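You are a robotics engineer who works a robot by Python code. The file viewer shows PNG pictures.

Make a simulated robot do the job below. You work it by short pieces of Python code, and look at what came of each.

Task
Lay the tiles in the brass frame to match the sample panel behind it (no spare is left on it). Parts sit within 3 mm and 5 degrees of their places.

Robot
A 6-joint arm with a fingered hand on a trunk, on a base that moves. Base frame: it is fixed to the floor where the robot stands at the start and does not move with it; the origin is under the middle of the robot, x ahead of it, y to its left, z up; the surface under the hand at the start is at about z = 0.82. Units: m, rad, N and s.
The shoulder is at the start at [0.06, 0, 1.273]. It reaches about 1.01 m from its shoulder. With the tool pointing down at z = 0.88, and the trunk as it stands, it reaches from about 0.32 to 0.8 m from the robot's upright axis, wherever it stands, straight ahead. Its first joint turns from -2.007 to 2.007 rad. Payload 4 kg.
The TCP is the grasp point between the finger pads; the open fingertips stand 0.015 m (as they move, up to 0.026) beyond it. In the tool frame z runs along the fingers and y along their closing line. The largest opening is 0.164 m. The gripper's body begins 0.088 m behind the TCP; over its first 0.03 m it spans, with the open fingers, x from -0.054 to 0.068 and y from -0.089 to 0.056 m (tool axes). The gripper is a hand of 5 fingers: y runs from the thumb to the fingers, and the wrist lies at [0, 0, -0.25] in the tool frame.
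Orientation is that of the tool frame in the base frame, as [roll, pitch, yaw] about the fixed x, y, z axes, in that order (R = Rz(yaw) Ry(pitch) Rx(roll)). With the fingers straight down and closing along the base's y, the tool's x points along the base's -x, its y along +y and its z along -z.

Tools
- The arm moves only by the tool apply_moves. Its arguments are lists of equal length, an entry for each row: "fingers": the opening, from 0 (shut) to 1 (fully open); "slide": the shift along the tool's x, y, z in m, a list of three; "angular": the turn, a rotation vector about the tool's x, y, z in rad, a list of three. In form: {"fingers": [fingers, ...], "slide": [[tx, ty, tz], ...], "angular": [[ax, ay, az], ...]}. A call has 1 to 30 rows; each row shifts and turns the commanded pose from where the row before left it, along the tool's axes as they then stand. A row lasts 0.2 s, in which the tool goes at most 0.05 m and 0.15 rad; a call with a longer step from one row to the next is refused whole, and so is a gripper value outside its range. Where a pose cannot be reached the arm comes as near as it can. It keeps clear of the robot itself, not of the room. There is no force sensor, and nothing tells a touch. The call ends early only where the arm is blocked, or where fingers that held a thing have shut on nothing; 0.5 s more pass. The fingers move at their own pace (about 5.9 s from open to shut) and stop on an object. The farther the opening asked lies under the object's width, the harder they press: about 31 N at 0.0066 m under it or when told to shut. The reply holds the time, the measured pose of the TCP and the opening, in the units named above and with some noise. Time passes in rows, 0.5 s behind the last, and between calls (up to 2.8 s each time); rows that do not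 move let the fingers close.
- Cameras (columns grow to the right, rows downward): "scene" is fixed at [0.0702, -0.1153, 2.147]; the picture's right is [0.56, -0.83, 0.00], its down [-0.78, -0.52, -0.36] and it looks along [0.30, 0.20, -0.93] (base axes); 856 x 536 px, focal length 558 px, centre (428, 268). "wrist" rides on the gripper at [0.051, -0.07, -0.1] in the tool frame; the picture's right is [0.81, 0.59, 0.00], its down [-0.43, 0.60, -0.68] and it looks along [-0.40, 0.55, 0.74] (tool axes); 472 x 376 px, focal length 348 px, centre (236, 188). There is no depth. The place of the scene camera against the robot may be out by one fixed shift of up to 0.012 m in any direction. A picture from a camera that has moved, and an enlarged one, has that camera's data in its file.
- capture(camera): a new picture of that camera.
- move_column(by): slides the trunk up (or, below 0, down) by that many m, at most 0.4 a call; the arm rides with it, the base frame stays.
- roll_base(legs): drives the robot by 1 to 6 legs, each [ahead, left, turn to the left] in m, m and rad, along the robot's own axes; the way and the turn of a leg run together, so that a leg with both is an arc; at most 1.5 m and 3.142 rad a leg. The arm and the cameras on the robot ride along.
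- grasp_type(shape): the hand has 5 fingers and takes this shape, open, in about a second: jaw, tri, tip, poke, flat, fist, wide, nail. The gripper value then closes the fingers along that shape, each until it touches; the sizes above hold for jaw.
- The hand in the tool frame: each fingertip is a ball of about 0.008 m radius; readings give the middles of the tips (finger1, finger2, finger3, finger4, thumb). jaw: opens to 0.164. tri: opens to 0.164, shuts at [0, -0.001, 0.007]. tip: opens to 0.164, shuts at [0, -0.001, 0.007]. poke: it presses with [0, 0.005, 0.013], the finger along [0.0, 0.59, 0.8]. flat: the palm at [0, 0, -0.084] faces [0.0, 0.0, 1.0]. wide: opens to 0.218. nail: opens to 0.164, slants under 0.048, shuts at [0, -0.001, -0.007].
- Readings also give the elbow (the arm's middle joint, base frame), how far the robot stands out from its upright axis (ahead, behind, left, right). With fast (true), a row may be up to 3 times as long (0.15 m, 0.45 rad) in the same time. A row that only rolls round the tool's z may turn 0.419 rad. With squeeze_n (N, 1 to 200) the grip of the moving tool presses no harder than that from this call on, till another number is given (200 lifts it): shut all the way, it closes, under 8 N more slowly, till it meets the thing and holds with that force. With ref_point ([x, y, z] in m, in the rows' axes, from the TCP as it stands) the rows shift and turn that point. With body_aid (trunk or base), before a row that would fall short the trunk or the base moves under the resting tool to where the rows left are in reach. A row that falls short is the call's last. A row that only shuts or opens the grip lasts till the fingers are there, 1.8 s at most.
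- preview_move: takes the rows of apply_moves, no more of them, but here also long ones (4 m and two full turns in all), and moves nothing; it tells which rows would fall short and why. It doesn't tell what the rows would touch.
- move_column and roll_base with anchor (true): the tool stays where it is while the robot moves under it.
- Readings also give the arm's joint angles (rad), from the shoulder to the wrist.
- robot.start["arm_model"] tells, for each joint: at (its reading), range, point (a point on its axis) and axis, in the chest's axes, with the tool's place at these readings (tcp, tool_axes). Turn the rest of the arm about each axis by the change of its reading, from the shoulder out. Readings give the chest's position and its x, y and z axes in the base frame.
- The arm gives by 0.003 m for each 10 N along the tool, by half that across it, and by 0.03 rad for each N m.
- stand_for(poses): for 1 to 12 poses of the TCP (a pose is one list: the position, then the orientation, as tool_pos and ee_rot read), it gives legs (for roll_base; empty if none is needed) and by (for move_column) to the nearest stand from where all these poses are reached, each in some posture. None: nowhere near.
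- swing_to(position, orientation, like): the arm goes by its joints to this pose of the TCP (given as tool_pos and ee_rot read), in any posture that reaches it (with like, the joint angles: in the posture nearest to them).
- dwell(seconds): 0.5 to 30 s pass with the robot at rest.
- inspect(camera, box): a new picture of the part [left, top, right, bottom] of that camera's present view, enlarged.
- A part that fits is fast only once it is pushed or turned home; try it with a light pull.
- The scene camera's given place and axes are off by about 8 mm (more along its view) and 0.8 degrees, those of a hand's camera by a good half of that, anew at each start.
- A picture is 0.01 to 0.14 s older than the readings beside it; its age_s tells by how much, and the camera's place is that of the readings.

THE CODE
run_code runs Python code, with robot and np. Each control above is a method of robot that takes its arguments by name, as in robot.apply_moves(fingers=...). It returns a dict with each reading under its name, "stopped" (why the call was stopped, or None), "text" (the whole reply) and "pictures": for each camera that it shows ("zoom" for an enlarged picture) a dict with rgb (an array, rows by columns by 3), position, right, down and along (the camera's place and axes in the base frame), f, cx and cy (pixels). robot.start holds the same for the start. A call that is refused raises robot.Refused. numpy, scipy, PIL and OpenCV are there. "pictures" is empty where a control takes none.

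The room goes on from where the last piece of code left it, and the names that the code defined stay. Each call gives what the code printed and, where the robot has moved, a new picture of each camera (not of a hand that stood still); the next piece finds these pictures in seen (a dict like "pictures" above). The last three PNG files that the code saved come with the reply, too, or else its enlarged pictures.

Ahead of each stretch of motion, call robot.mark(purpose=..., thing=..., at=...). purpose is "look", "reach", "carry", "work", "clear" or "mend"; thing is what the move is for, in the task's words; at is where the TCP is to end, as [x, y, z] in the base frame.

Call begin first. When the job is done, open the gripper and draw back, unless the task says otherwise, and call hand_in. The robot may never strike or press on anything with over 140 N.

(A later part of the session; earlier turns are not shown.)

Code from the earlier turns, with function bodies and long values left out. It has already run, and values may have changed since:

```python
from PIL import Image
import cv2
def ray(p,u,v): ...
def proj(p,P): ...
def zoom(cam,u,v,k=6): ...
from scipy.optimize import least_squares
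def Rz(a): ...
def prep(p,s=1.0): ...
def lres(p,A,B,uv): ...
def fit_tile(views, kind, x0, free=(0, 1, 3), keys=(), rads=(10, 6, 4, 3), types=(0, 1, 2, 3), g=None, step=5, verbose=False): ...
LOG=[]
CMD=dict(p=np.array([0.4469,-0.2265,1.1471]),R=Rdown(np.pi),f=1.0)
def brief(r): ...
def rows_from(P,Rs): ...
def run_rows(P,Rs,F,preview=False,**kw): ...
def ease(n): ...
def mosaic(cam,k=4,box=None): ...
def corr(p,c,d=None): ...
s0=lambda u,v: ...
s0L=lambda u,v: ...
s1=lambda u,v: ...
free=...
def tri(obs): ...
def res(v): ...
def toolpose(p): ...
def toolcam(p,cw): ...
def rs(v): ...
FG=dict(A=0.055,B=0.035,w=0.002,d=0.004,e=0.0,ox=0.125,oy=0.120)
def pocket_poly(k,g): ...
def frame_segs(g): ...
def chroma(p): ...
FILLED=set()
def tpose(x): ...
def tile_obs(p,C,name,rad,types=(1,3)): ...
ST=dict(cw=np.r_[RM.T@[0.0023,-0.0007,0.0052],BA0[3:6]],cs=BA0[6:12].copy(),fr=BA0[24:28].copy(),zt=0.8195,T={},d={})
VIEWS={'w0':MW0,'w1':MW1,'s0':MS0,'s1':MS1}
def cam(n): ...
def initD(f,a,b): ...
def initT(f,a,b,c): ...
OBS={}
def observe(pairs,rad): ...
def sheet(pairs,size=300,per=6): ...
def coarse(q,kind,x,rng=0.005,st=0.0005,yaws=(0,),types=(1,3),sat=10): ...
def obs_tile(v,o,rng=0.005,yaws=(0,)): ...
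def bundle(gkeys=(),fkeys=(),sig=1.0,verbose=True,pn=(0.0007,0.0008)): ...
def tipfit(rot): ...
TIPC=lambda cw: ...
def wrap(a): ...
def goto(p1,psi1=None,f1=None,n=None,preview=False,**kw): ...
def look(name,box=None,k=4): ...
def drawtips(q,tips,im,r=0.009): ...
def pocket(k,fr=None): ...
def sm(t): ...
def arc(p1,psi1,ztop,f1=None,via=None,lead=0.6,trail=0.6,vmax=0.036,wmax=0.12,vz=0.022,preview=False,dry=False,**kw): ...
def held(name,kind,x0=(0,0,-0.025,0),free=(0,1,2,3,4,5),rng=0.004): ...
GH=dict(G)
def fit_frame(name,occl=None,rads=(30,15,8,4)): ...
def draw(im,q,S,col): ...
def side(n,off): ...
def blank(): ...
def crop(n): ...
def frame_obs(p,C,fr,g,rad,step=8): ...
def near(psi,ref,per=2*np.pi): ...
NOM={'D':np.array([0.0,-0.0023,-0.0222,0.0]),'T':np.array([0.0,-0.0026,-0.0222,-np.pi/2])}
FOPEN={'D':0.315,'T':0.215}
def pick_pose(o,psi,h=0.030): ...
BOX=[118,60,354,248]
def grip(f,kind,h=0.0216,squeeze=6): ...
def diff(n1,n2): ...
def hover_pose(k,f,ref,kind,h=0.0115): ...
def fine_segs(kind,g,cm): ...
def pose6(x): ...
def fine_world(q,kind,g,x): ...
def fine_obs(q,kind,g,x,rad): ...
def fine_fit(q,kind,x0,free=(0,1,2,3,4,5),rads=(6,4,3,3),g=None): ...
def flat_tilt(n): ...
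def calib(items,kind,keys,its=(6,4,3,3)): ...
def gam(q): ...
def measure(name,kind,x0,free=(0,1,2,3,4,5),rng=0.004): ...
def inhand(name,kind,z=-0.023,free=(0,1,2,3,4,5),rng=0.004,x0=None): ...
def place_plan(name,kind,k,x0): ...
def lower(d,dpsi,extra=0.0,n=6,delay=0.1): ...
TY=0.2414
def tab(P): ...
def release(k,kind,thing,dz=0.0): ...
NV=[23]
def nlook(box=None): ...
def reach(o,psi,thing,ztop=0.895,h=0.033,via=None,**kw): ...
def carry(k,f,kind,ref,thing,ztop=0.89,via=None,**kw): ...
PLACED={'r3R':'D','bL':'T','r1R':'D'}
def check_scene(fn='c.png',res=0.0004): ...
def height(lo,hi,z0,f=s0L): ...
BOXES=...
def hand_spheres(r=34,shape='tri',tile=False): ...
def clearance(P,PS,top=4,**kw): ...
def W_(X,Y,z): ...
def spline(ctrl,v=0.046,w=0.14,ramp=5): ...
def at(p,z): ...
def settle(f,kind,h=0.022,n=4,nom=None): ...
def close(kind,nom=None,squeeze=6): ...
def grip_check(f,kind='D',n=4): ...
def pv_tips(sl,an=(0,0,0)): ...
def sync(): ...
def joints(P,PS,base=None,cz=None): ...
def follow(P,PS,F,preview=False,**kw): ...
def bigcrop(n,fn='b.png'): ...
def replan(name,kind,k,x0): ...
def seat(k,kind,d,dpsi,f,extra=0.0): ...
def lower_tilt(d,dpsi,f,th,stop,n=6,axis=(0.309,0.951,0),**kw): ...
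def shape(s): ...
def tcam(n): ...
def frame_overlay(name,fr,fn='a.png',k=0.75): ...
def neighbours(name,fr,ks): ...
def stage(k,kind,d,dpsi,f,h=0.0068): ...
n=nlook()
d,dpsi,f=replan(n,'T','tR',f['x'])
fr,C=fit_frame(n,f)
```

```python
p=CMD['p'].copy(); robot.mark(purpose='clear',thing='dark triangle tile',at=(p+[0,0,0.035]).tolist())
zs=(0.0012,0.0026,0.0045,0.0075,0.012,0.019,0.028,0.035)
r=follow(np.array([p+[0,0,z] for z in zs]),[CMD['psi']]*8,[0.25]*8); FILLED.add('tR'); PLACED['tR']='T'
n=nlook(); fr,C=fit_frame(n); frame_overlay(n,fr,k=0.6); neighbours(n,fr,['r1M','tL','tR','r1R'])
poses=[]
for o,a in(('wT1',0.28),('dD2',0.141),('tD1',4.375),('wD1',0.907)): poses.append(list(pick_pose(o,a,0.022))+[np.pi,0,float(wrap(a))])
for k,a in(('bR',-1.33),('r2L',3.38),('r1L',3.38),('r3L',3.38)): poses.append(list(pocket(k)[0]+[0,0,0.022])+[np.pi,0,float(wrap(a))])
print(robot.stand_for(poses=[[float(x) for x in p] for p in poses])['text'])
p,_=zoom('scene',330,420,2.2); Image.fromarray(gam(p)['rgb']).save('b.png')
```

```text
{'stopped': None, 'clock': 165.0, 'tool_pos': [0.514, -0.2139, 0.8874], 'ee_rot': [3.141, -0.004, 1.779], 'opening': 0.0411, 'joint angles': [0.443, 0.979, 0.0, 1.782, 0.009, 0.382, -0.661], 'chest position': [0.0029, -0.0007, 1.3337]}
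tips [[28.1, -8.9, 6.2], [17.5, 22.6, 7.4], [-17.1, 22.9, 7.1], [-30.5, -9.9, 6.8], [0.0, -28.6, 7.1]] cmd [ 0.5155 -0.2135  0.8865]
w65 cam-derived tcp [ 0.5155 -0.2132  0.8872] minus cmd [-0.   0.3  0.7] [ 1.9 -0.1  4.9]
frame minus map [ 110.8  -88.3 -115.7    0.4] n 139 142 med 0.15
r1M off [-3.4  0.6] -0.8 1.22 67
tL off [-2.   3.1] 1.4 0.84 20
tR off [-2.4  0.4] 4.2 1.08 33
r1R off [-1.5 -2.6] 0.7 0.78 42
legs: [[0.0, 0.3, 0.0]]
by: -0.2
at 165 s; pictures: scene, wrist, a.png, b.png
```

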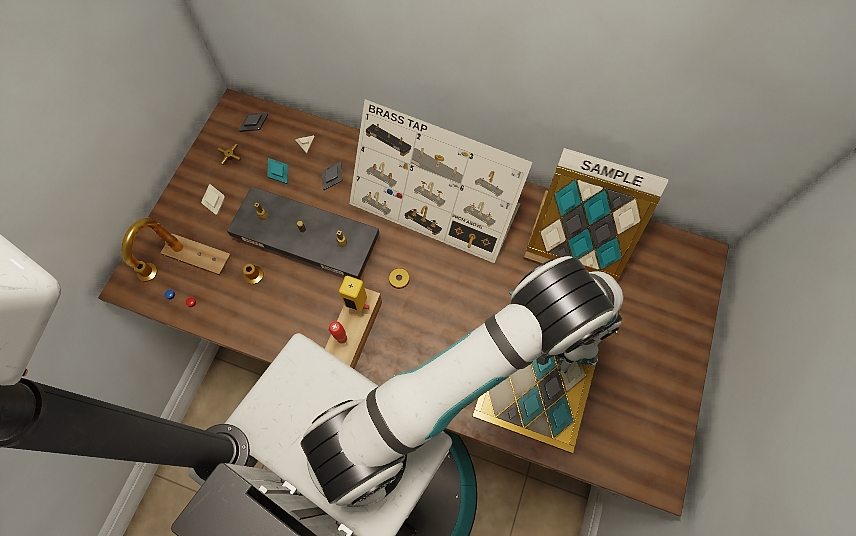

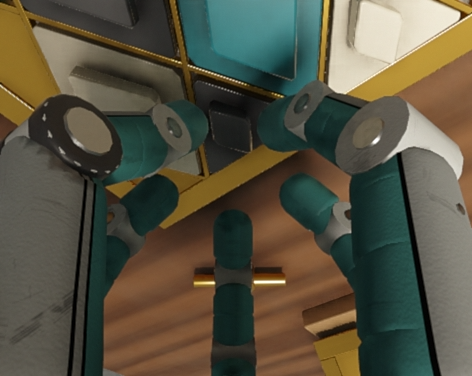

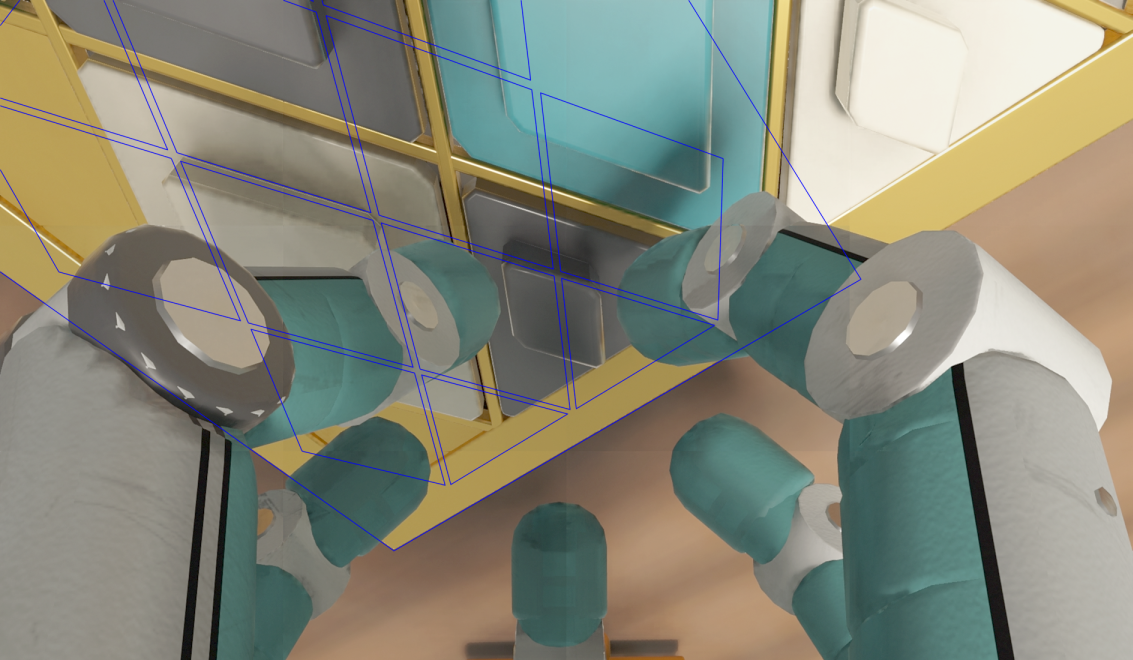

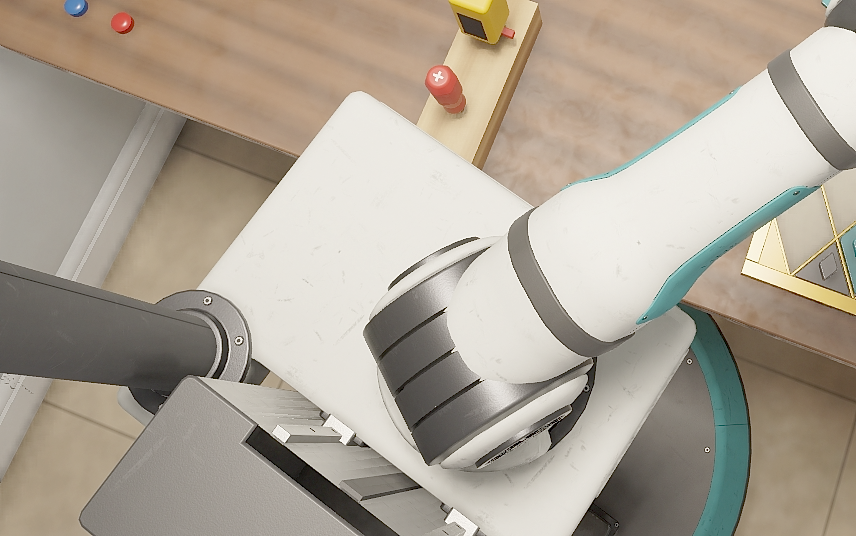

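```python
OBS.pop(('w65','F'),None)
def fit_frame(name,occl=None,rads=(24,14,8,4)):
    p=VIEWS[name]; C=corr(p,ST['cw']); m=p['mask'].astype(np.uint8).copy()
    if occl is not None:
        h=cv2.convexHull(proj(occl['q'],occl['S'].reshape(-1,3)).astype(np.int32)); cv2.fillPoly(m,[h],1); cv2.polylines(m,[h],True,1,24)
    a=cv2.blur(p['rgb'],(5,5)).astype(int); m|=cv2.dilate((a[...,1]>a[...,0]+8).astype(np.uint8),np.ones((15,15),np.uint8))
    C['mask']=m>0; fr=ST['fr'].copy(); S0_=frame_segs(FG)[0]
    for rad in rads:
        i,uv=frame_obs(p,C,fr,FG,rad); s=max(1,rad/4)
        def err(v): S=S0_@Rz(v[3]).T+v[:3]; return lres(C,S[i,0],S[i,1],uv)
        def res(v): e=err(v); return np.r_[0.5*np.sign(e)*np.sqrt(np.log1p((e/s)**2)),(v-ST['fr'])/[0.002,0.002,0.001,0.005]]
        r=least_squares(res,fr,x_scale=1e-3); fr=r.x
    e=err(fr); ok=abs(e)<2.5; OBS[name,'F']=(i[ok],uv[ok])
    print('frame minus map',((fr-ST['fr'])*1e3).round(1),'sd',(np.sqrt(np.diag(np.linalg.inv(r.jac.T@r.jac)))*1e3).round(2),'n',ok.sum(),len(ok),'med',np.median(abs(e)).round(2)); return fr,C
fr,C=fit_frame('w65'); neighbours('w65',fr,['r1M','tL','tR'])
p=CMD['p']; cl=clearance([p+[0,y,0] for y in np.linspace(0,0.315,8)],[CMD['psi']]*8,shape='jaw',r=30); print(cl); assert cl[0][0]>40
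psi=ST['T']['wT1'][2]-np.pi/2
robot.mark(purpose='reach',thing='white triangle tile',at=pick_pose('wT1',psi,0.022).tolist())
r=robot.roll_base(legs=[[0.0,0.315,0.0]]); LOG.append((dict(CMD),{k:v for k,v in r.items() if k!='pictures'},{})); print(r['text'])
p_,R_,psi_=sync(); CMD.update(p=p_,R=R_,psi=psi_); q=check_scene()
```

```text
frame minus map [ 1.9 -1.3  0.7  2.5] sd [0.8  0.65 0.86 0.63] n 94 95 med 0.27
r1M off [-0.5  0.6] 0.1 0.61 239
tL off [0.1 0.3] 1.2 0.96 243
tR off [ 0.3 -0.9] 0.5 1.22 190
[(65, 'crossR', 'f3', 0.0), (76, 'sample', 'wrist', 4.3), (85, 'yellow', 'cam', 7.0), (87, 'poster', 'f3', 7.0)]
clock: 167.5
tool_pos: [0.5143, 0.1017, 0.887]
ee_rot: [-3.141, -0.002, 1.77]
opening: 0.0407
shape: jaw
fingertips: [[0.0281, -0.0089, 0.0062], [0.0175, 0.0226, 0.0074], [-0.0171, 0.0229, 0.0071], [-0.0263, -0.0087, 0.0071], [0.0, -0.0286, 0.0071]]
joint angles: [0.44, 0.979, 0.0, 1.782, 0.0, 0.379, -0.642]
elbow: [0.3454, 0.1826, 1.499]
trunk travel left (down, up): [-0.862, 0.128]
robot x, y, heading: [0.0017, 0.3184, -0.008]
stands out: [0.582, 0.308, 0.308, 0.308]
chest position: [0.0028, 0.318, 1.3334]
chest axes: [[1.0, -0.0031, -0.0017], [0.0031, 1.0, -0.0002], [0.0017, 0.0002, 1.0]]
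sync [0.5143 0.1021 0.8859] 1.7698 tilt [-0.5  0.5 -0. ] [1.0006 1.0001 0.9997]
r3R off mm [-0.6  0.3] deg 0.0 0.3 232
bL off mm [-0.1  1.9] deg -0.0 0.11 142
r1R off mm [-0.8 -0.2] deg 0.1 0.27 223
r1M off mm [-0.3  0.7] deg 0.1 0.27 221
r2R off mm [-0.4 -0.9] deg 0.3 0.3 213
r3M off mm [ 0.3 -0.3] deg -0.4 0.41 231
tL off mm [-0.1  0.5] deg 0.8 0.17 137
tR off mm [ 0.8 -0.2] deg -0.2 0.19 140
at 167 s; pictures: scene, wrist, c.png
```

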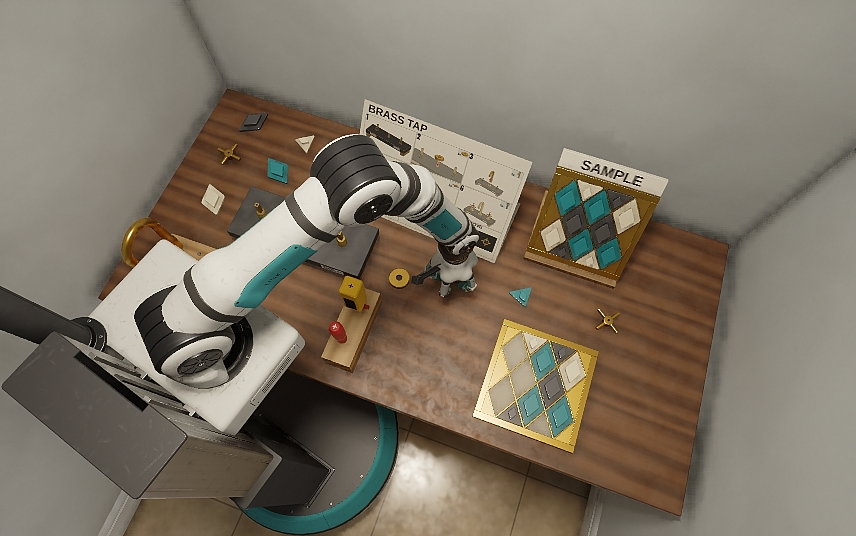

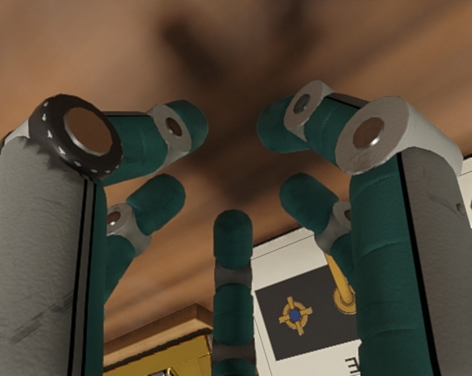

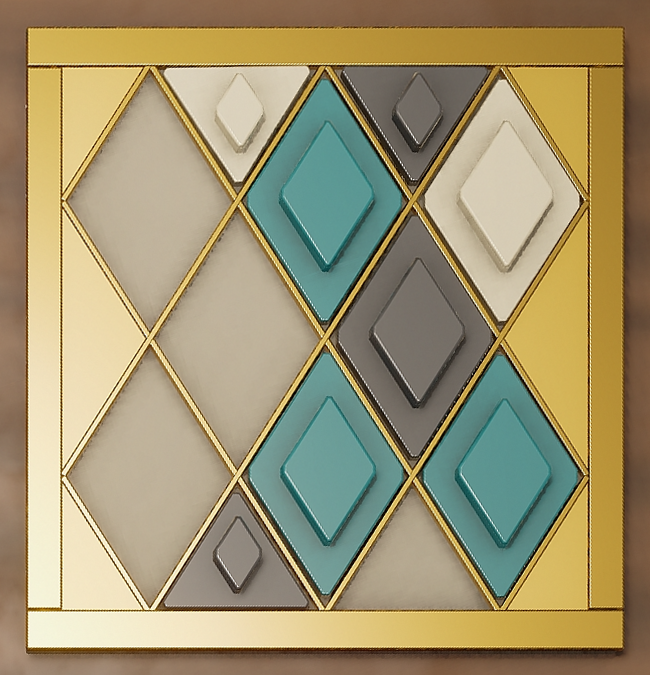

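```python
n=nlook([230,220,400,376]); C=corr(VIEWS[n],ST['cw'])
Xb=tri([(cam('s0' if c=='s' else c),uv) for c,uv in free['blue'].items()])
a=VIEWS[n]['rgb'][1200:1320,1120:1240].astype(int); yy,xx=np.nonzero(a[...,2]>a[...,0]+35); uv=np.array([xx.mean()+1120,yy.mean()+1200])
dd=ray(C,*uv); dd/=np.linalg.norm(dd); e=Xb-C['position']; print('miss mm',((e-dd*(e@dd))*1e3).round(1))
psi=ST['T']['wT1'][2]-np.pi/2; tgt=pick_pose('wT1',psi,0.036); p0=CMD['p']; a0=CMD['psi']
P,PS=spline([(W_(0.53,-0.02,0.95),a0-0.1),(W_(0.55,0.13,1.0),1.2),(W_(0.58,0.38,1.0),0.6),(W_(0.76,0.51,0.97),psi),(at(tgt,0.91),psi),(tgt,psi)],v=0.04)
cl=clearance(P,PS,shape='jaw',top=5); print(len(P),cl,follow(P,PS,[0.3]*len(P),preview=True)); blank()
```

```text
w66 cam-derived tcp [0.5137 0.1042 0.8873] minus cmd [-0.6  2.1  1.5] [-0.5 -0.5 -0.3]
miss mm [-0.4  0.  -0.8]
25 [(15, 'wallB', 'cam', 24.0), (57, 'stem1', 'thumb', 9.5), (57, 'yellow', 'cam', 3.9), (83, 'poster', 'f2', 14.3), (85, 'stem2', 'f4', 13.3)] ('every row is in reach\n', array([-0.57,  0.61,  0.83,  0.38, -0.64,  0.44]), array([0.44, 1.45, 2.12, 0.86, 1.85, 0.72]))
at 167 s; pictures: scene, wrist, a.png
```

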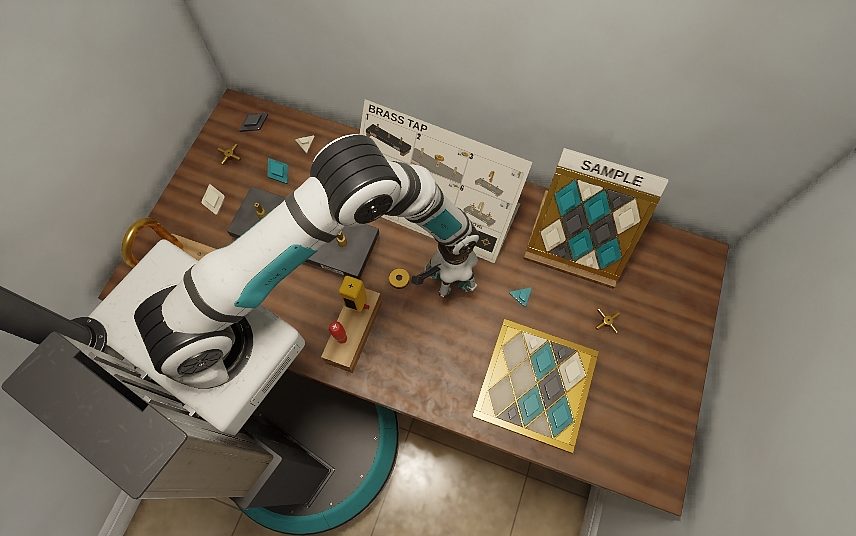

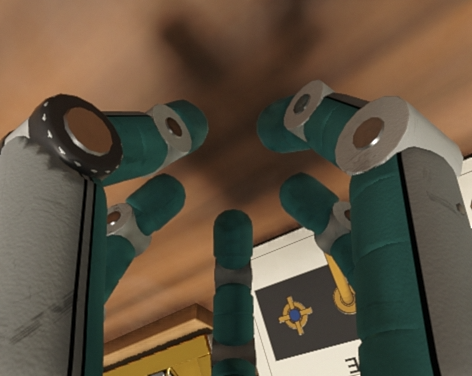

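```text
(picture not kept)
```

```python
r=follow(P,PS,[0.305]*len(P))
f=inhand(nlook(BOX),'T',-0.036,(0,1,2,3),rng=0.008)
```

```text
{'stopped': None, 'clock': 173.3, 'tool_pos': [0.6444, 0.6819, 0.8545], 'ee_rot': [3.138, 0.0, 0.284], 'opening': 0.0491, 'joint angles': [-0.562, 1.438, 0.0, 0.848, -0.003, 0.855, 1.847], 'chest position': [0.0032, 0.3209, 1.334]}
tips [[30.6, -10.1, 6.4], [18.9, 26.9, 5.9], [-19.7, 27.4, 7.1], [-31.1, -9.7, 6.7], [0.0, -32.6, 7.0]] cmd [0.6448 0.6822 0.8541]
w67 cam-derived tcp [0.6443 0.6834 0.8547] minus cmd [-0.5  1.1  0.6] [-4.3 -1.5  4.3]
tile in hand [  -0.6   -1.7  -36.9 1570.7    0.     0. ] 0.63 237 168
fine [  -0.1   -1.   -35.6 1571.     4.5    0.2] 0.53 488 366
at 173 s; pictures: scene, wrist, a.png
```

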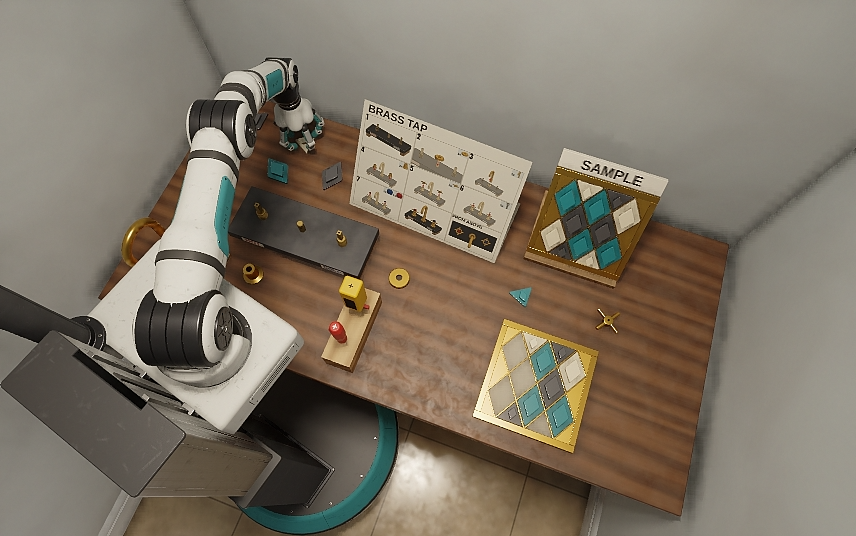

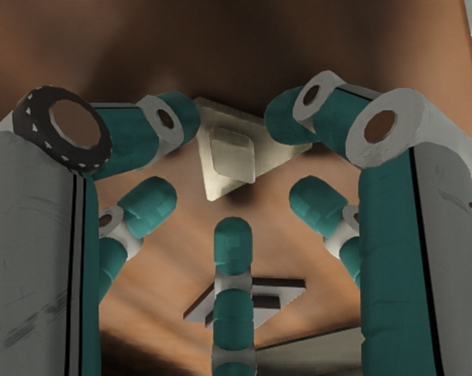

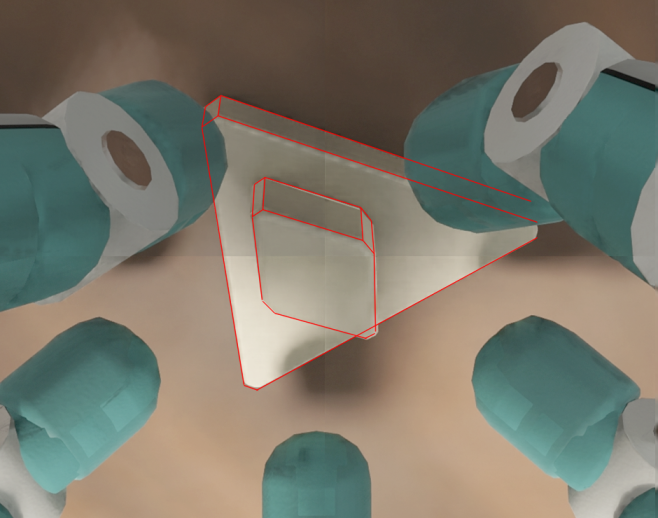

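```python
NOM['T'][:2]=[0.0003,0.0006]
f=settle(f,'T',0.0222)
if not -0.0229<f['x'][2]<-0.0208 or abs(f['x'][0])>0.002: f=settle(f,'T',n=2)
assert -0.0231<f['x'][2]<-0.0206
r,f=close('T',squeeze=6); n=f'w{NV[0]}'
tgt,psi=hover_pose('bR',f,-1.33,'T',0.013); p0=CMD['p']; a0=CMD['psi']
P,PS=spline([(at(p0,0.91),a0),(W_(0.76,0.51,0.98),a0),(W_(0.57,0.36,1.0),0.0),(W_(0.54,0.06,1.0),-0.6),(W_(0.32,-0.28,0.96),-1.2),(at(tgt,0.92),psi),(tgt,psi)],v=0.049,ramp=4.5)
cl=clearance(P,PS,r=28,shape='jaw',tile=True,top=5); print(len(P),cl,follow(P,PS,[0]*len(P),preview=True),np.linalg.norm(np.diff(P,axis=0),axis=1).max())
```

```text
{'stopped': None, 'clock': 174.4, 'tool_pos': [0.6444, 0.6797, 0.8407], 'ee_rot': [3.138, 0.002, 0.284], 'opening': 0.0491, 'joint angles': [-0.559, 1.473, 0.0, 0.817, -0.003, 0.852, 1.843], 'chest position': [0.0033, 0.3209, 1.334]}
tips [[30.6, -10.1, 6.4], [18.9, 26.9, 5.9], [-19.7, 27.4, 7.1], [-31.1, -9.7, 6.7], [0.0, -32.6, 7.0]] cmd [0.6449 0.6806 0.8406]
w68 cam-derived tcp [0.6438 0.6813 0.841 ] minus cmd [-1.1  0.7  0.4] [-5.   1.1  4.8]
tile in hand [  -0.2    0.6  -23.3 1572.1    0.     0. ] 0.96 259 173
fine [   0.2    1.1  -22.3 1569.7    4.5   -2.4] 0.66 547 383
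{'stopped': None, 'clock': 176.6, 'tool_pos': [0.6442, 0.6809, 0.8422], 'ee_rot': [3.14, 0.002, 0.284], 'opening': 0.0312, 'joint angles': [-0.559, 1.471, 0.0, 0.817, -0.002, 0.852, 1.843], 'chest position': [0.0029, 0.3207, 1.334]}
tips [[18.3, -6.6, 7.5], [14.3, 23.9, 6.1], [-13.8, 23.8, 6.6], [-16.1, -4.1, 7.4], [-0.2, -24.5, 6.4]] cmd [0.6449 0.6806 0.8406]
w69 cam-derived tcp [0.6429 0.6815 0.8422] minus cmd [-2.   0.9  1.6] [-3.7  1.6  3.9]
tile in hand [   0.7   -0.7  -23.4 1600.2    3.3  -15. ] 0.39 165 125
fine [   1.2   -0.   -22.2 1599.3   10.   -16.5] 0.51 303 232
29 [(15, 'wallB', 'cam', 0.0), (52, 'stem1', 'tile', 10.2), (71, 'yellow', 'f3', 13.4), (77, 'stem2', 'tile', 8.5), (82, 'poster', 'tile', 7.8)] ('every row is in reach\n', array([-0.56,  0.6 ,  0.81,  0.41,  1.75,  0.44]), array([1.11, 1.48, 2.14, 0.85, 1.95, 0.73])) 0.047208965881664816
at 177 s; pictures: scene, wrist, a.png
```

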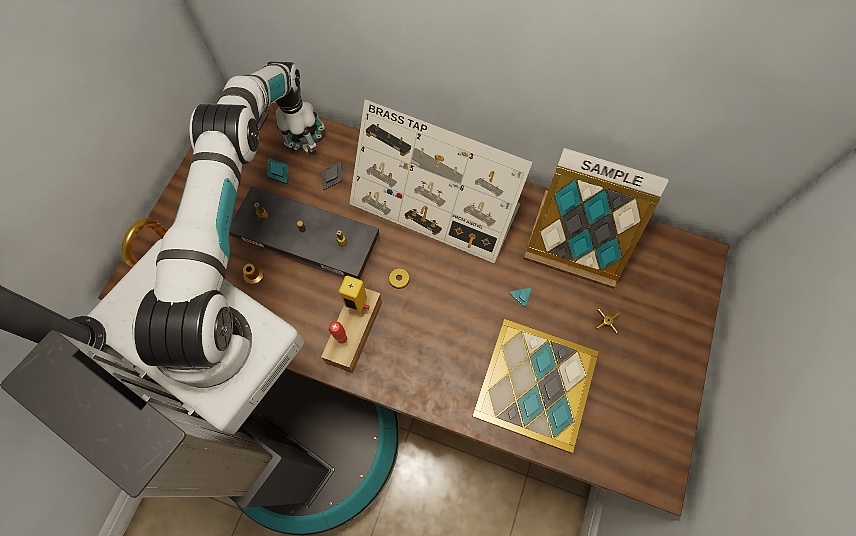

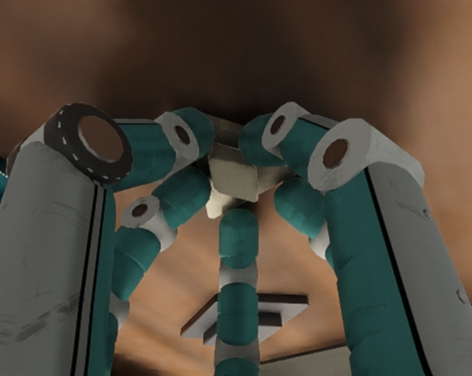

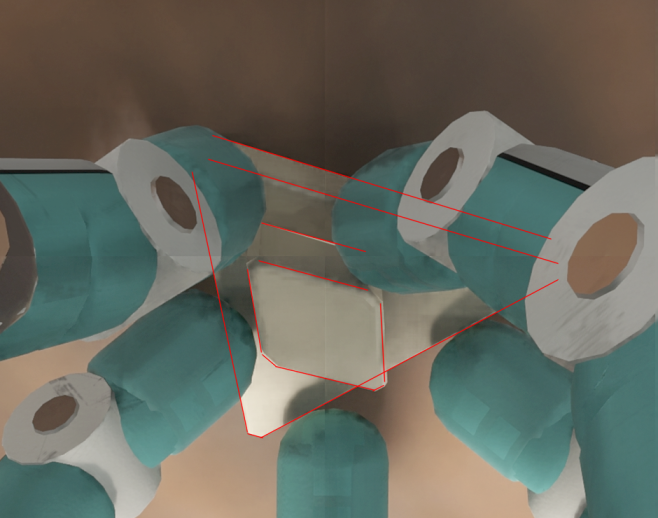

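```python
robot.mark(purpose='carry',thing='white triangle tile',at=(tgt-[0,0,0.013]).tolist())
r=follow(P,PS,[0]*len(P))
n=nlook(); d,dpsi,f=place_plan(n,'T','bR',f['x'])
fr,C=fit_frame(n,f); frame_overlay(n,fr,k=0.7); neighbours(n,fr,['r3R','r2R','r3M'])
```

```text
{'stopped': None, 'clock': 183.4, 'tool_pos': [0.3422, -0.2524, 0.8658], 'ee_rot': [-3.14, -0.003, -1.353], 'opening': 0.0314, 'joint angles': [1.108, 1.257, 0.0, 1.203, 0.003, 0.681, 1.81], 'chest position': [0.0013, 0.3148, 1.3332]}
tips [[19.2, -6.3, 6.9], [13.5, 23.2, 6.4], [-14.4, 24.1, 6.4], [-16.3, -6.3, 7.3], [-0.2, -24.5, 6.4]] cmd [ 0.3417 -0.2524  0.866 ]
w70 cam-derived tcp [ 0.3426 -0.2507  0.8656] minus cmd [ 0.9  1.7 -0.4] [ 1.3 -2.3  3.8]
tile in hand [   1.    -0.1  -23.2 1598.     4.5  -13.6] 0.44 160 123
fine [   1.3    0.2  -22.5 1596.4    4.4  -13.6] 0.42 305 242
frame minus map [-0.2 -0.5 -0.6 -1. ] sd [0.07 0.05 0.05 0.67] n 127 130 med 0.3
to seat: d mm [ -1.2  -1.9 -12.5] dpsi -0.002
frame minus map [-0.2 -0.5 -0.6 -1. ] sd [0.07 0.05 0.05 0.67] n 127 130 med 0.3
r3R off [-0.3  0.2] 0.7 0.99 290
r2R off [ 0.2 -0.5] 0.1 0.27 251
r3M off [-0.2  0.2] 0.2 0.64 269
at 183 s; pictures: scene, wrist, a.png
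```

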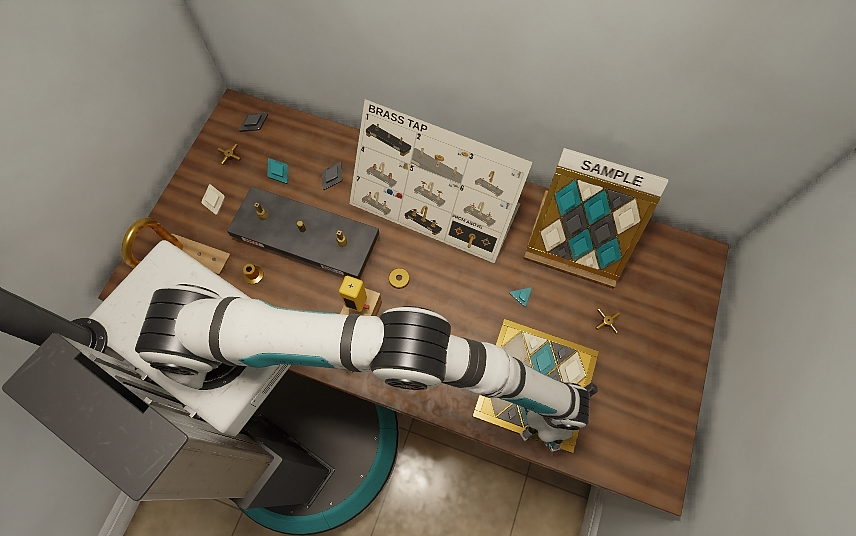

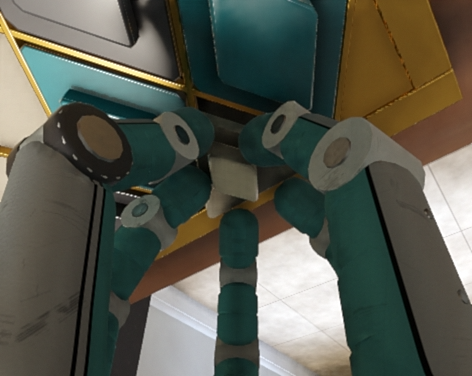

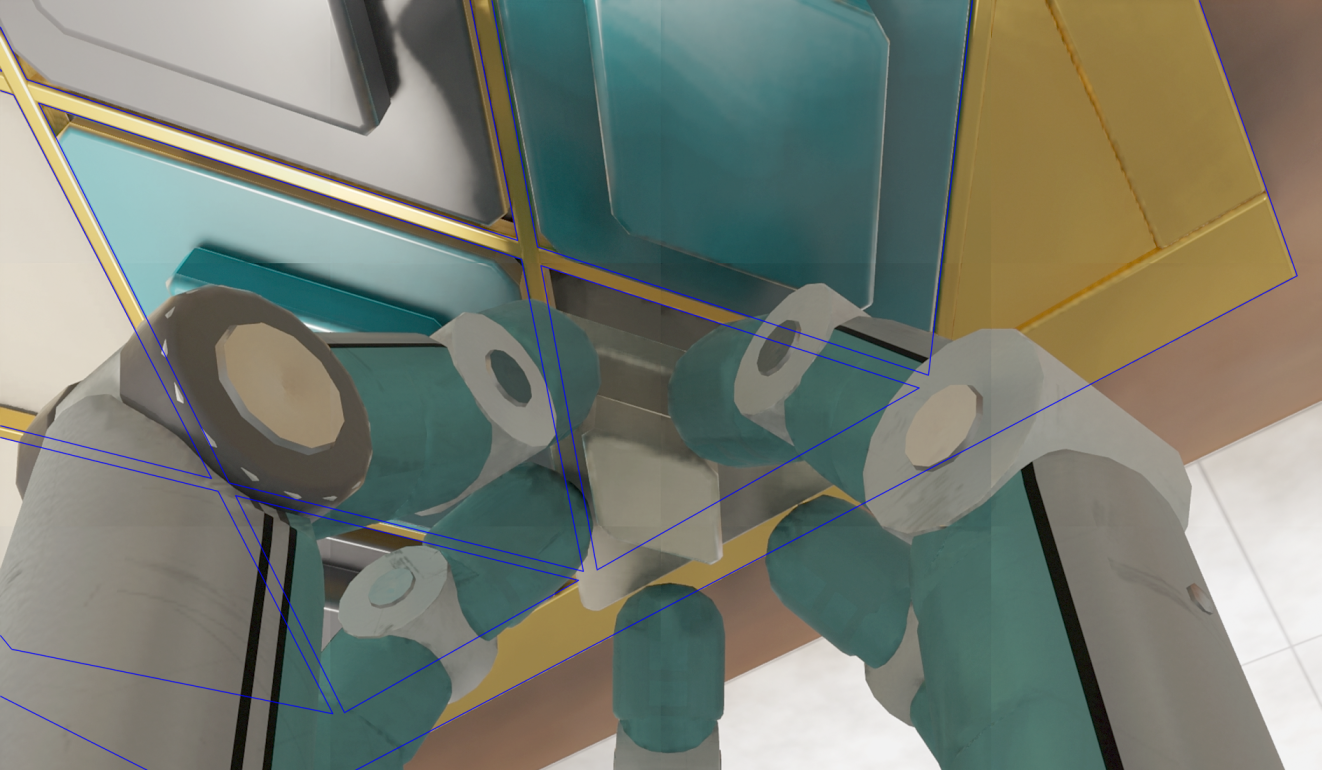

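```python
d,dpsi,f=stage('bR','T',d,dpsi,f,0.008)
assert np.linalg.norm(d[:2])<0.0016
r=lower(d+[0,0,0.0014],dpsi if abs(dpsi)>0.012 else 0,n=4,delay=0.1); n=nlook(); d,dpsi,f=replan(n,'T','bR',f['x'])
fr,C=fit_frame(n,f); frame_overlay(n,fr,k=0.6)
```

```text
{'stopped': None, 'clock': 184.4, 'tool_pos': [0.3408, -0.2531, 0.8628], 'ee_rot': [3.141, 0.0, -1.363], 'opening': 0.0314, 'joint angles': [1.112, 1.267, 0.0, 1.189, 0.003, 0.684, 1.815], 'chest position': [0.0013, 0.3147, 1.3332]}
tips [[19.2, -6.3, 6.9], [13.5, 23.2, 6.4], [-14.4, 24.1, 6.4], [-16.3, -6.3, 7.3], [-0.2, -24.5, 6.4]] cmd [ 0.3405 -0.2543  0.8615]
w71 cam-derived tcp [ 0.3409 -0.2522  0.863 ] minus cmd [0.4 2.1 1.5] [ 1.  -0.5 -3.7]
tile in hand [   0.9   -0.2  -23.2 1598.1    1.3  -11.5] 0.6 163 123
fine [   1.2    0.1  -22.6 1596.2    2.   -14. ] 0.43 300 237
frame minus map [-0.2 -0.1 -0.1 -2.8] sd [0.07 0.06 0.05 0.69] n 126 126 med 0.33
to seat: d mm [ 0.6  0.2 -9.3] dpsi 0.006
{'stopped': None, 'clock': 185.7, 'tool_pos': [0.3413, -0.2539, 0.8549], 'ee_rot': [-3.14, 0.0, -1.361], 'opening': 0.0314, 'joint angles': [1.114, 1.286, 0.0, 1.173, 0.005, 0.679, 1.812], 'chest position': [0.0013, 0.3151, 1.3332]}
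tips [[19.2, -6.3, 6.9], [13.5, 23.2, 6.4], [-14.4, 24.1, 6.4], [-16.3, -6.3, 7.3], [-0.2, -24.5, 6.4]] cmd [ 0.341  -0.2541  0.8536]
w72 cam-derived tcp [ 0.3402 -0.252   0.8548] minus cmd [-0.9  2.1  1.1] [ 1.3 -3.4 -2.1]
fine [   2.2    1.5  -20.7 1604.5   23.   -12.5] 0.57 253
frame minus map [-1.   0.2 -0.2 -2.4] sd [0.07 0.05 0.05 0.64] n 106 106 med 0.19
to seat: d mm [-1.1  0.8 -3.1] dpsi -0.0036
frame minus map [-1.   0.2 -0.2 -2.4] sd [0.07 0.05 0.05 0.64] n 106 106 med 0.19
at 186 s; pictures: scene, wrist, b.png, a.png
```

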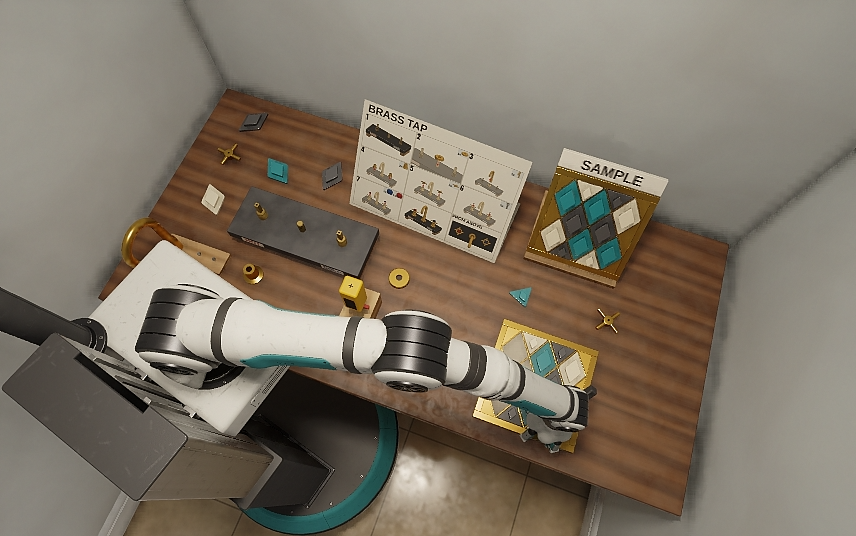

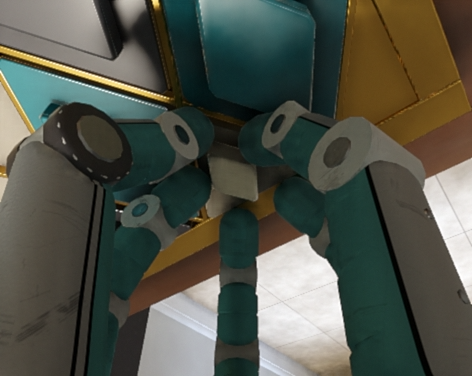

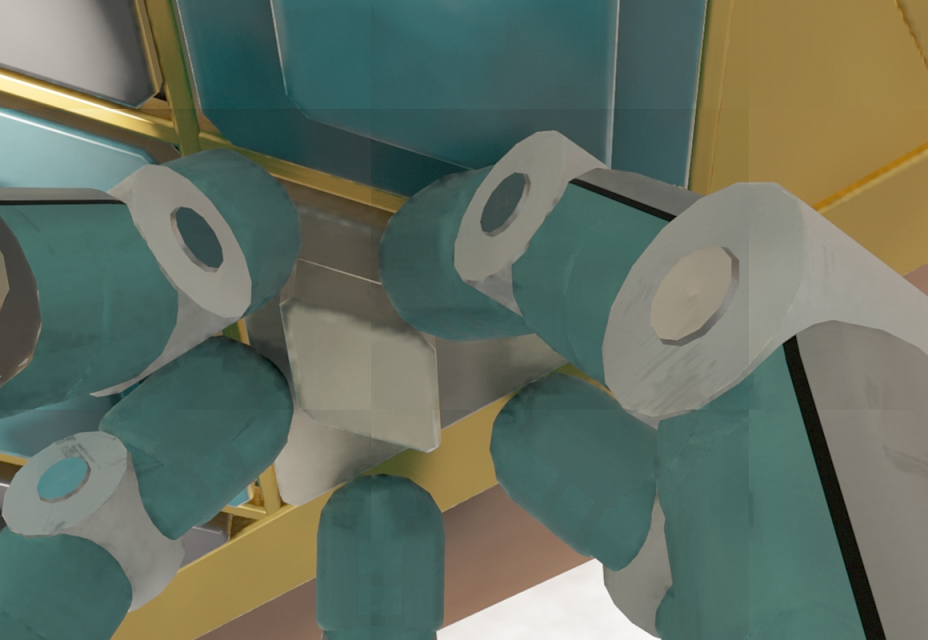

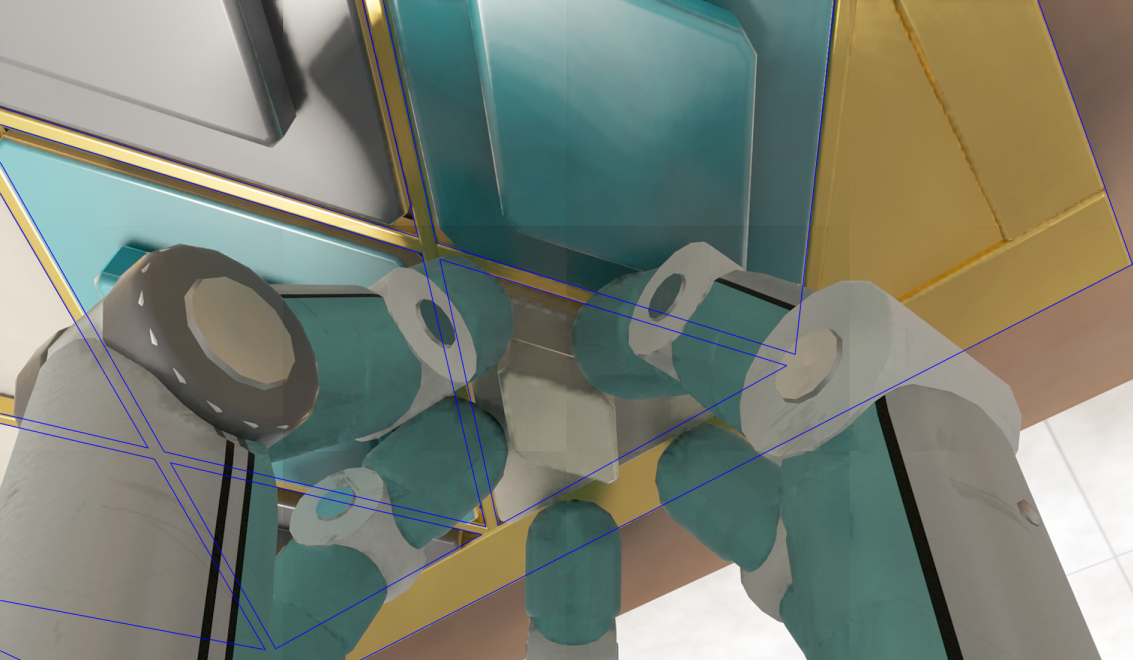

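```python
p=CMD['p'].copy(); robot.mark(purpose='clear',thing='white triangle tile',at=(p+[0,0,0.042]).tolist())
zs=(-0.0003,0.0008,0.0028,0.006,0.011,0.019,0.029,0.038,0.042)
r=follow(np.array([p+[0,0,z] for z in zs]),[CMD['psi']]*9,[0.25]*9); FILLED.add('bR'); PLACED['bR']='T'
n=nlook(); fr,C=fit_frame(n); frame_overlay(n,fr,k=0.6); neighbours(n,fr,['r3R','r2R','r3M','bR'])
MS2=mosaic('scene',6,[190,100,470,290]); MS2['cam']='scene'; q2=corr(MS2,ST['cs'])
def tortho(q,X0,X1,Y0,Y1,z,res):
    X,Y=np.meshgrid(np.arange(X1,X0,-res),np.arange(Y1,Y0,-res),indexing='ij')
    uv=proj(q,np.stack([X,Y,0*X+z],-1)@Rz(TY).T).astype(np.float32); return cv2.remap(q['rgb'],uv[...,0],uv[...,1],cv2.INTER_CUBIC)
Image.fromarray(gam(dict(rgb=tortho(q2,0.33,0.80,0.17,0.80,0.863,0.0005)))['rgb']).save('b.png')
print('tap corner',tab(tri([(cam('w0'),(1478,1083)),(cam('s0'),s0L(1112,401))])),tab(tri([(cam('w0'),(1492,1132)),(cam('s0'),s0L(1112,401))])))
```

```text
{'stopped': None, 'clock': 188.4, 'tool_pos': [0.3415, -0.2533, 0.8964], 'ee_rot': [3.141, 0.0, -1.363], 'opening': 0.0414, 'joint angles': [1.114, 1.185, 0.0, 1.25, 0.003, 0.703, 1.815], 'chest position': [0.0013, 0.3148, 1.3332]}
tips [[27.3, -9.5, 6.0], [17.3, 23.7, 7.1], [-17.2, 22.6, 6.6], [-28.2, -9.2, 7.1], [-0.4, -29.1, 6.2]] cmd [ 0.341  -0.2541  0.8956]
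w73 cam-derived tcp [ 0.3392 -0.2523  0.8961] minus cmd [-1.8  1.8  0.4] [ 0.3 -3.  -4.2]
frame minus map [-0.7 -0.9 -0.8 -2.6] sd [0.08 0.06 0.08 0.67] n 139 143 med 0.58
r3R off [0.6 0.4] 0.8 0.94 226
r2R off [-1.8  1.8] 0.1 0.12 110
r3M off [-0.7  0.6] 0.3 1.15 294
bR off [ 0.3 -0. ] -0.1 1.56 211
tap corner [0.596 0.206 0.845] [0.588 0.198 0.877]
at 188 s; pictures: scene, wrist, a.png, b.png
```

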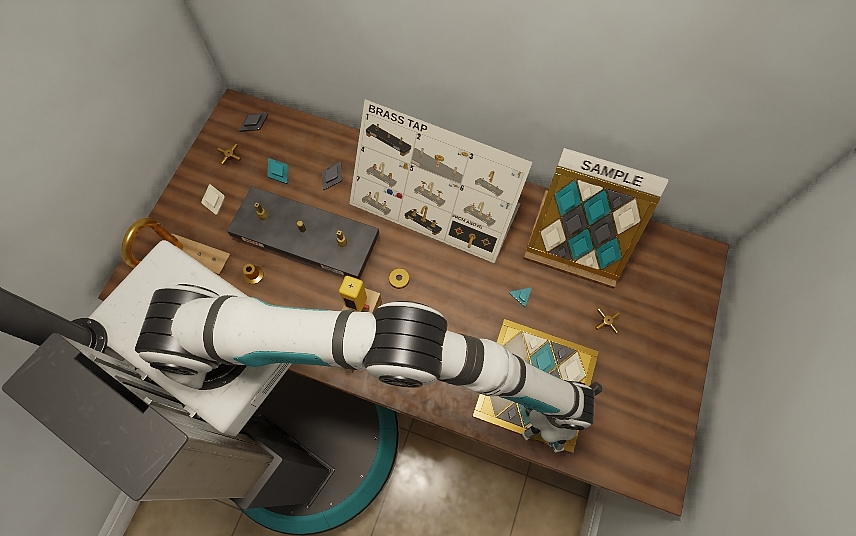

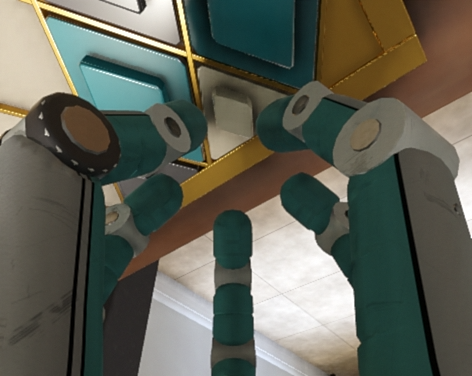

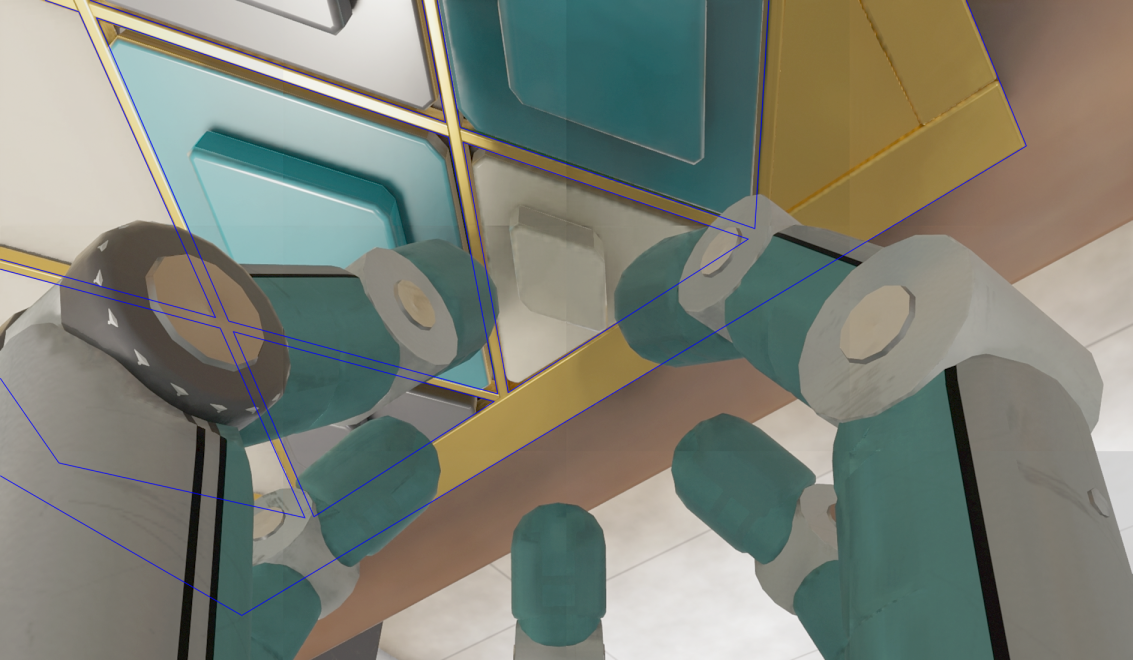

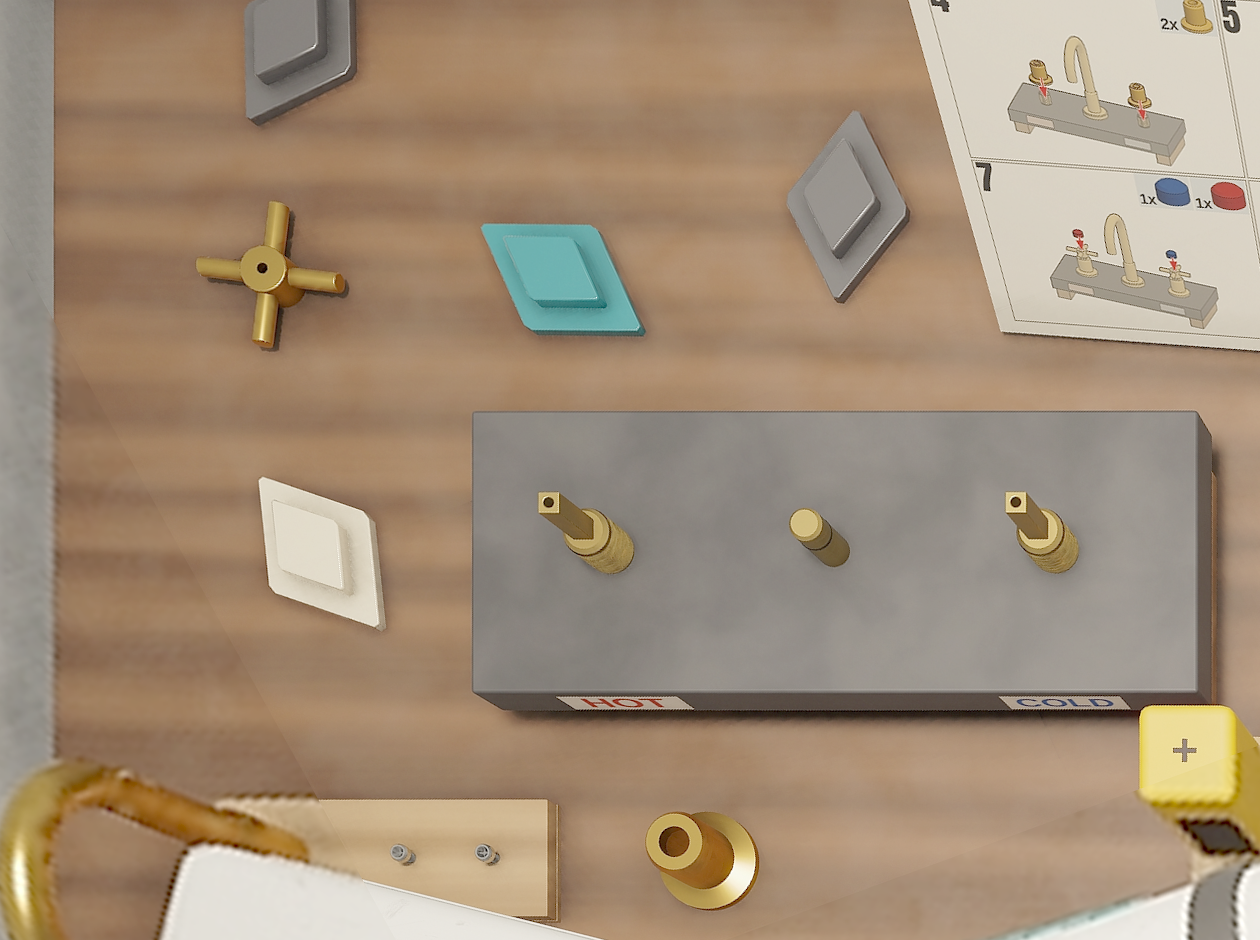

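```python
BOXES.update(tap=(0.448,0.590,0.196,0.559,0.879),stem1=(0.505,0.535,0.253,0.283,0.936),stem2=(0.51,0.532,0.366,0.39,0.915),stem3=(0.505,0.535,0.473,0.505,0.936),block=(0.35,0.412,0.535,0.71,0.835))
NOM['D'][:2]=[0.0008,-0.0012]
psi=ST['T']['dD2'][2]; tgt=pick_pose('dD2',psi,0.035); p0=CMD['p']; a0=CMD['psi']; o_=W_(0.008,0.006,0)
P,PS=spline([(at(p0,0.94)+W_(0.02,0.03,0),a0+0.05),(W_(0.45,-0.14,1.03),-0.8),(W_(0.57,0.1,1.06),-0.35),(W_(0.66,0.39,1.04),0.05),(at(tgt,0.98)+2*o_,psi),(at(tgt,0.91)+o_,psi),(tgt,psi)],v=0.045)
print(len(P),follow(P,PS,[0.3]*len(P),preview=True)); cls=[clearance(P[i:i+4],PS[i:i+4],top=1,r=max(35,90-14*max(0,0.2*i-0.1)))[0] for i in range(0,len(P)-1,3)]; print(cls)
assert min(c[0] for c in cls[:-3])>25 and min(c[0] for c in cls)>=6 and len(P)<=30
robot.mark(purpose='reach',thing='dark diamond tile',at=(tgt-[0,0,0.013]).tolist())
r=shape('tri')
r=follow(P,PS,[FOPEN['D']]*len(P),squeeze_n=20)
f=inhand(nlook(BOX),'D',-0.035,(0,1,2,3),rng=0.007); q=check_scene()
```

```text
29 ('every row is in reach\n', array([-0.43,  0.53,  1.25,  0.56,  1.69,  0.47]), array([1.1 , 1.2 , 2.02, 0.7 , 1.91, 0.66]))
[(170, 'crossR', 'thumb', 0.0), (140, 'sample', 'cam', 3.0), (84, 'sample', 'f1', 3.0), (60, 'yellow', 'f4', 3.0), (60, 'yellow', 'f4', 0.0), (29, 'poster', 'f1', 3.0), (11, 'poster', 'f1', 1.4), (27, 'poster', 'f2', 3.0), (7, 'tap', 'f4', 3.0), (7, 'tap', 'f4', 1.0)]
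Traceback (most recent call last):
  File "code87", line 7, in <module>
    assert min(c[0] for c in cls[:-3])>25 and min(c[0] for c in cls)>=6 and len(P)<=30
           ^^^^^^^^^^^^^^^^^^^^^^^^^^^^^^^^^^^^^^^^^^^^^^^^^^^^^^^^^^^^^^^^^^^^^^^^^^^
AssertionError
at 188 s; pictures: scene, wrist
```

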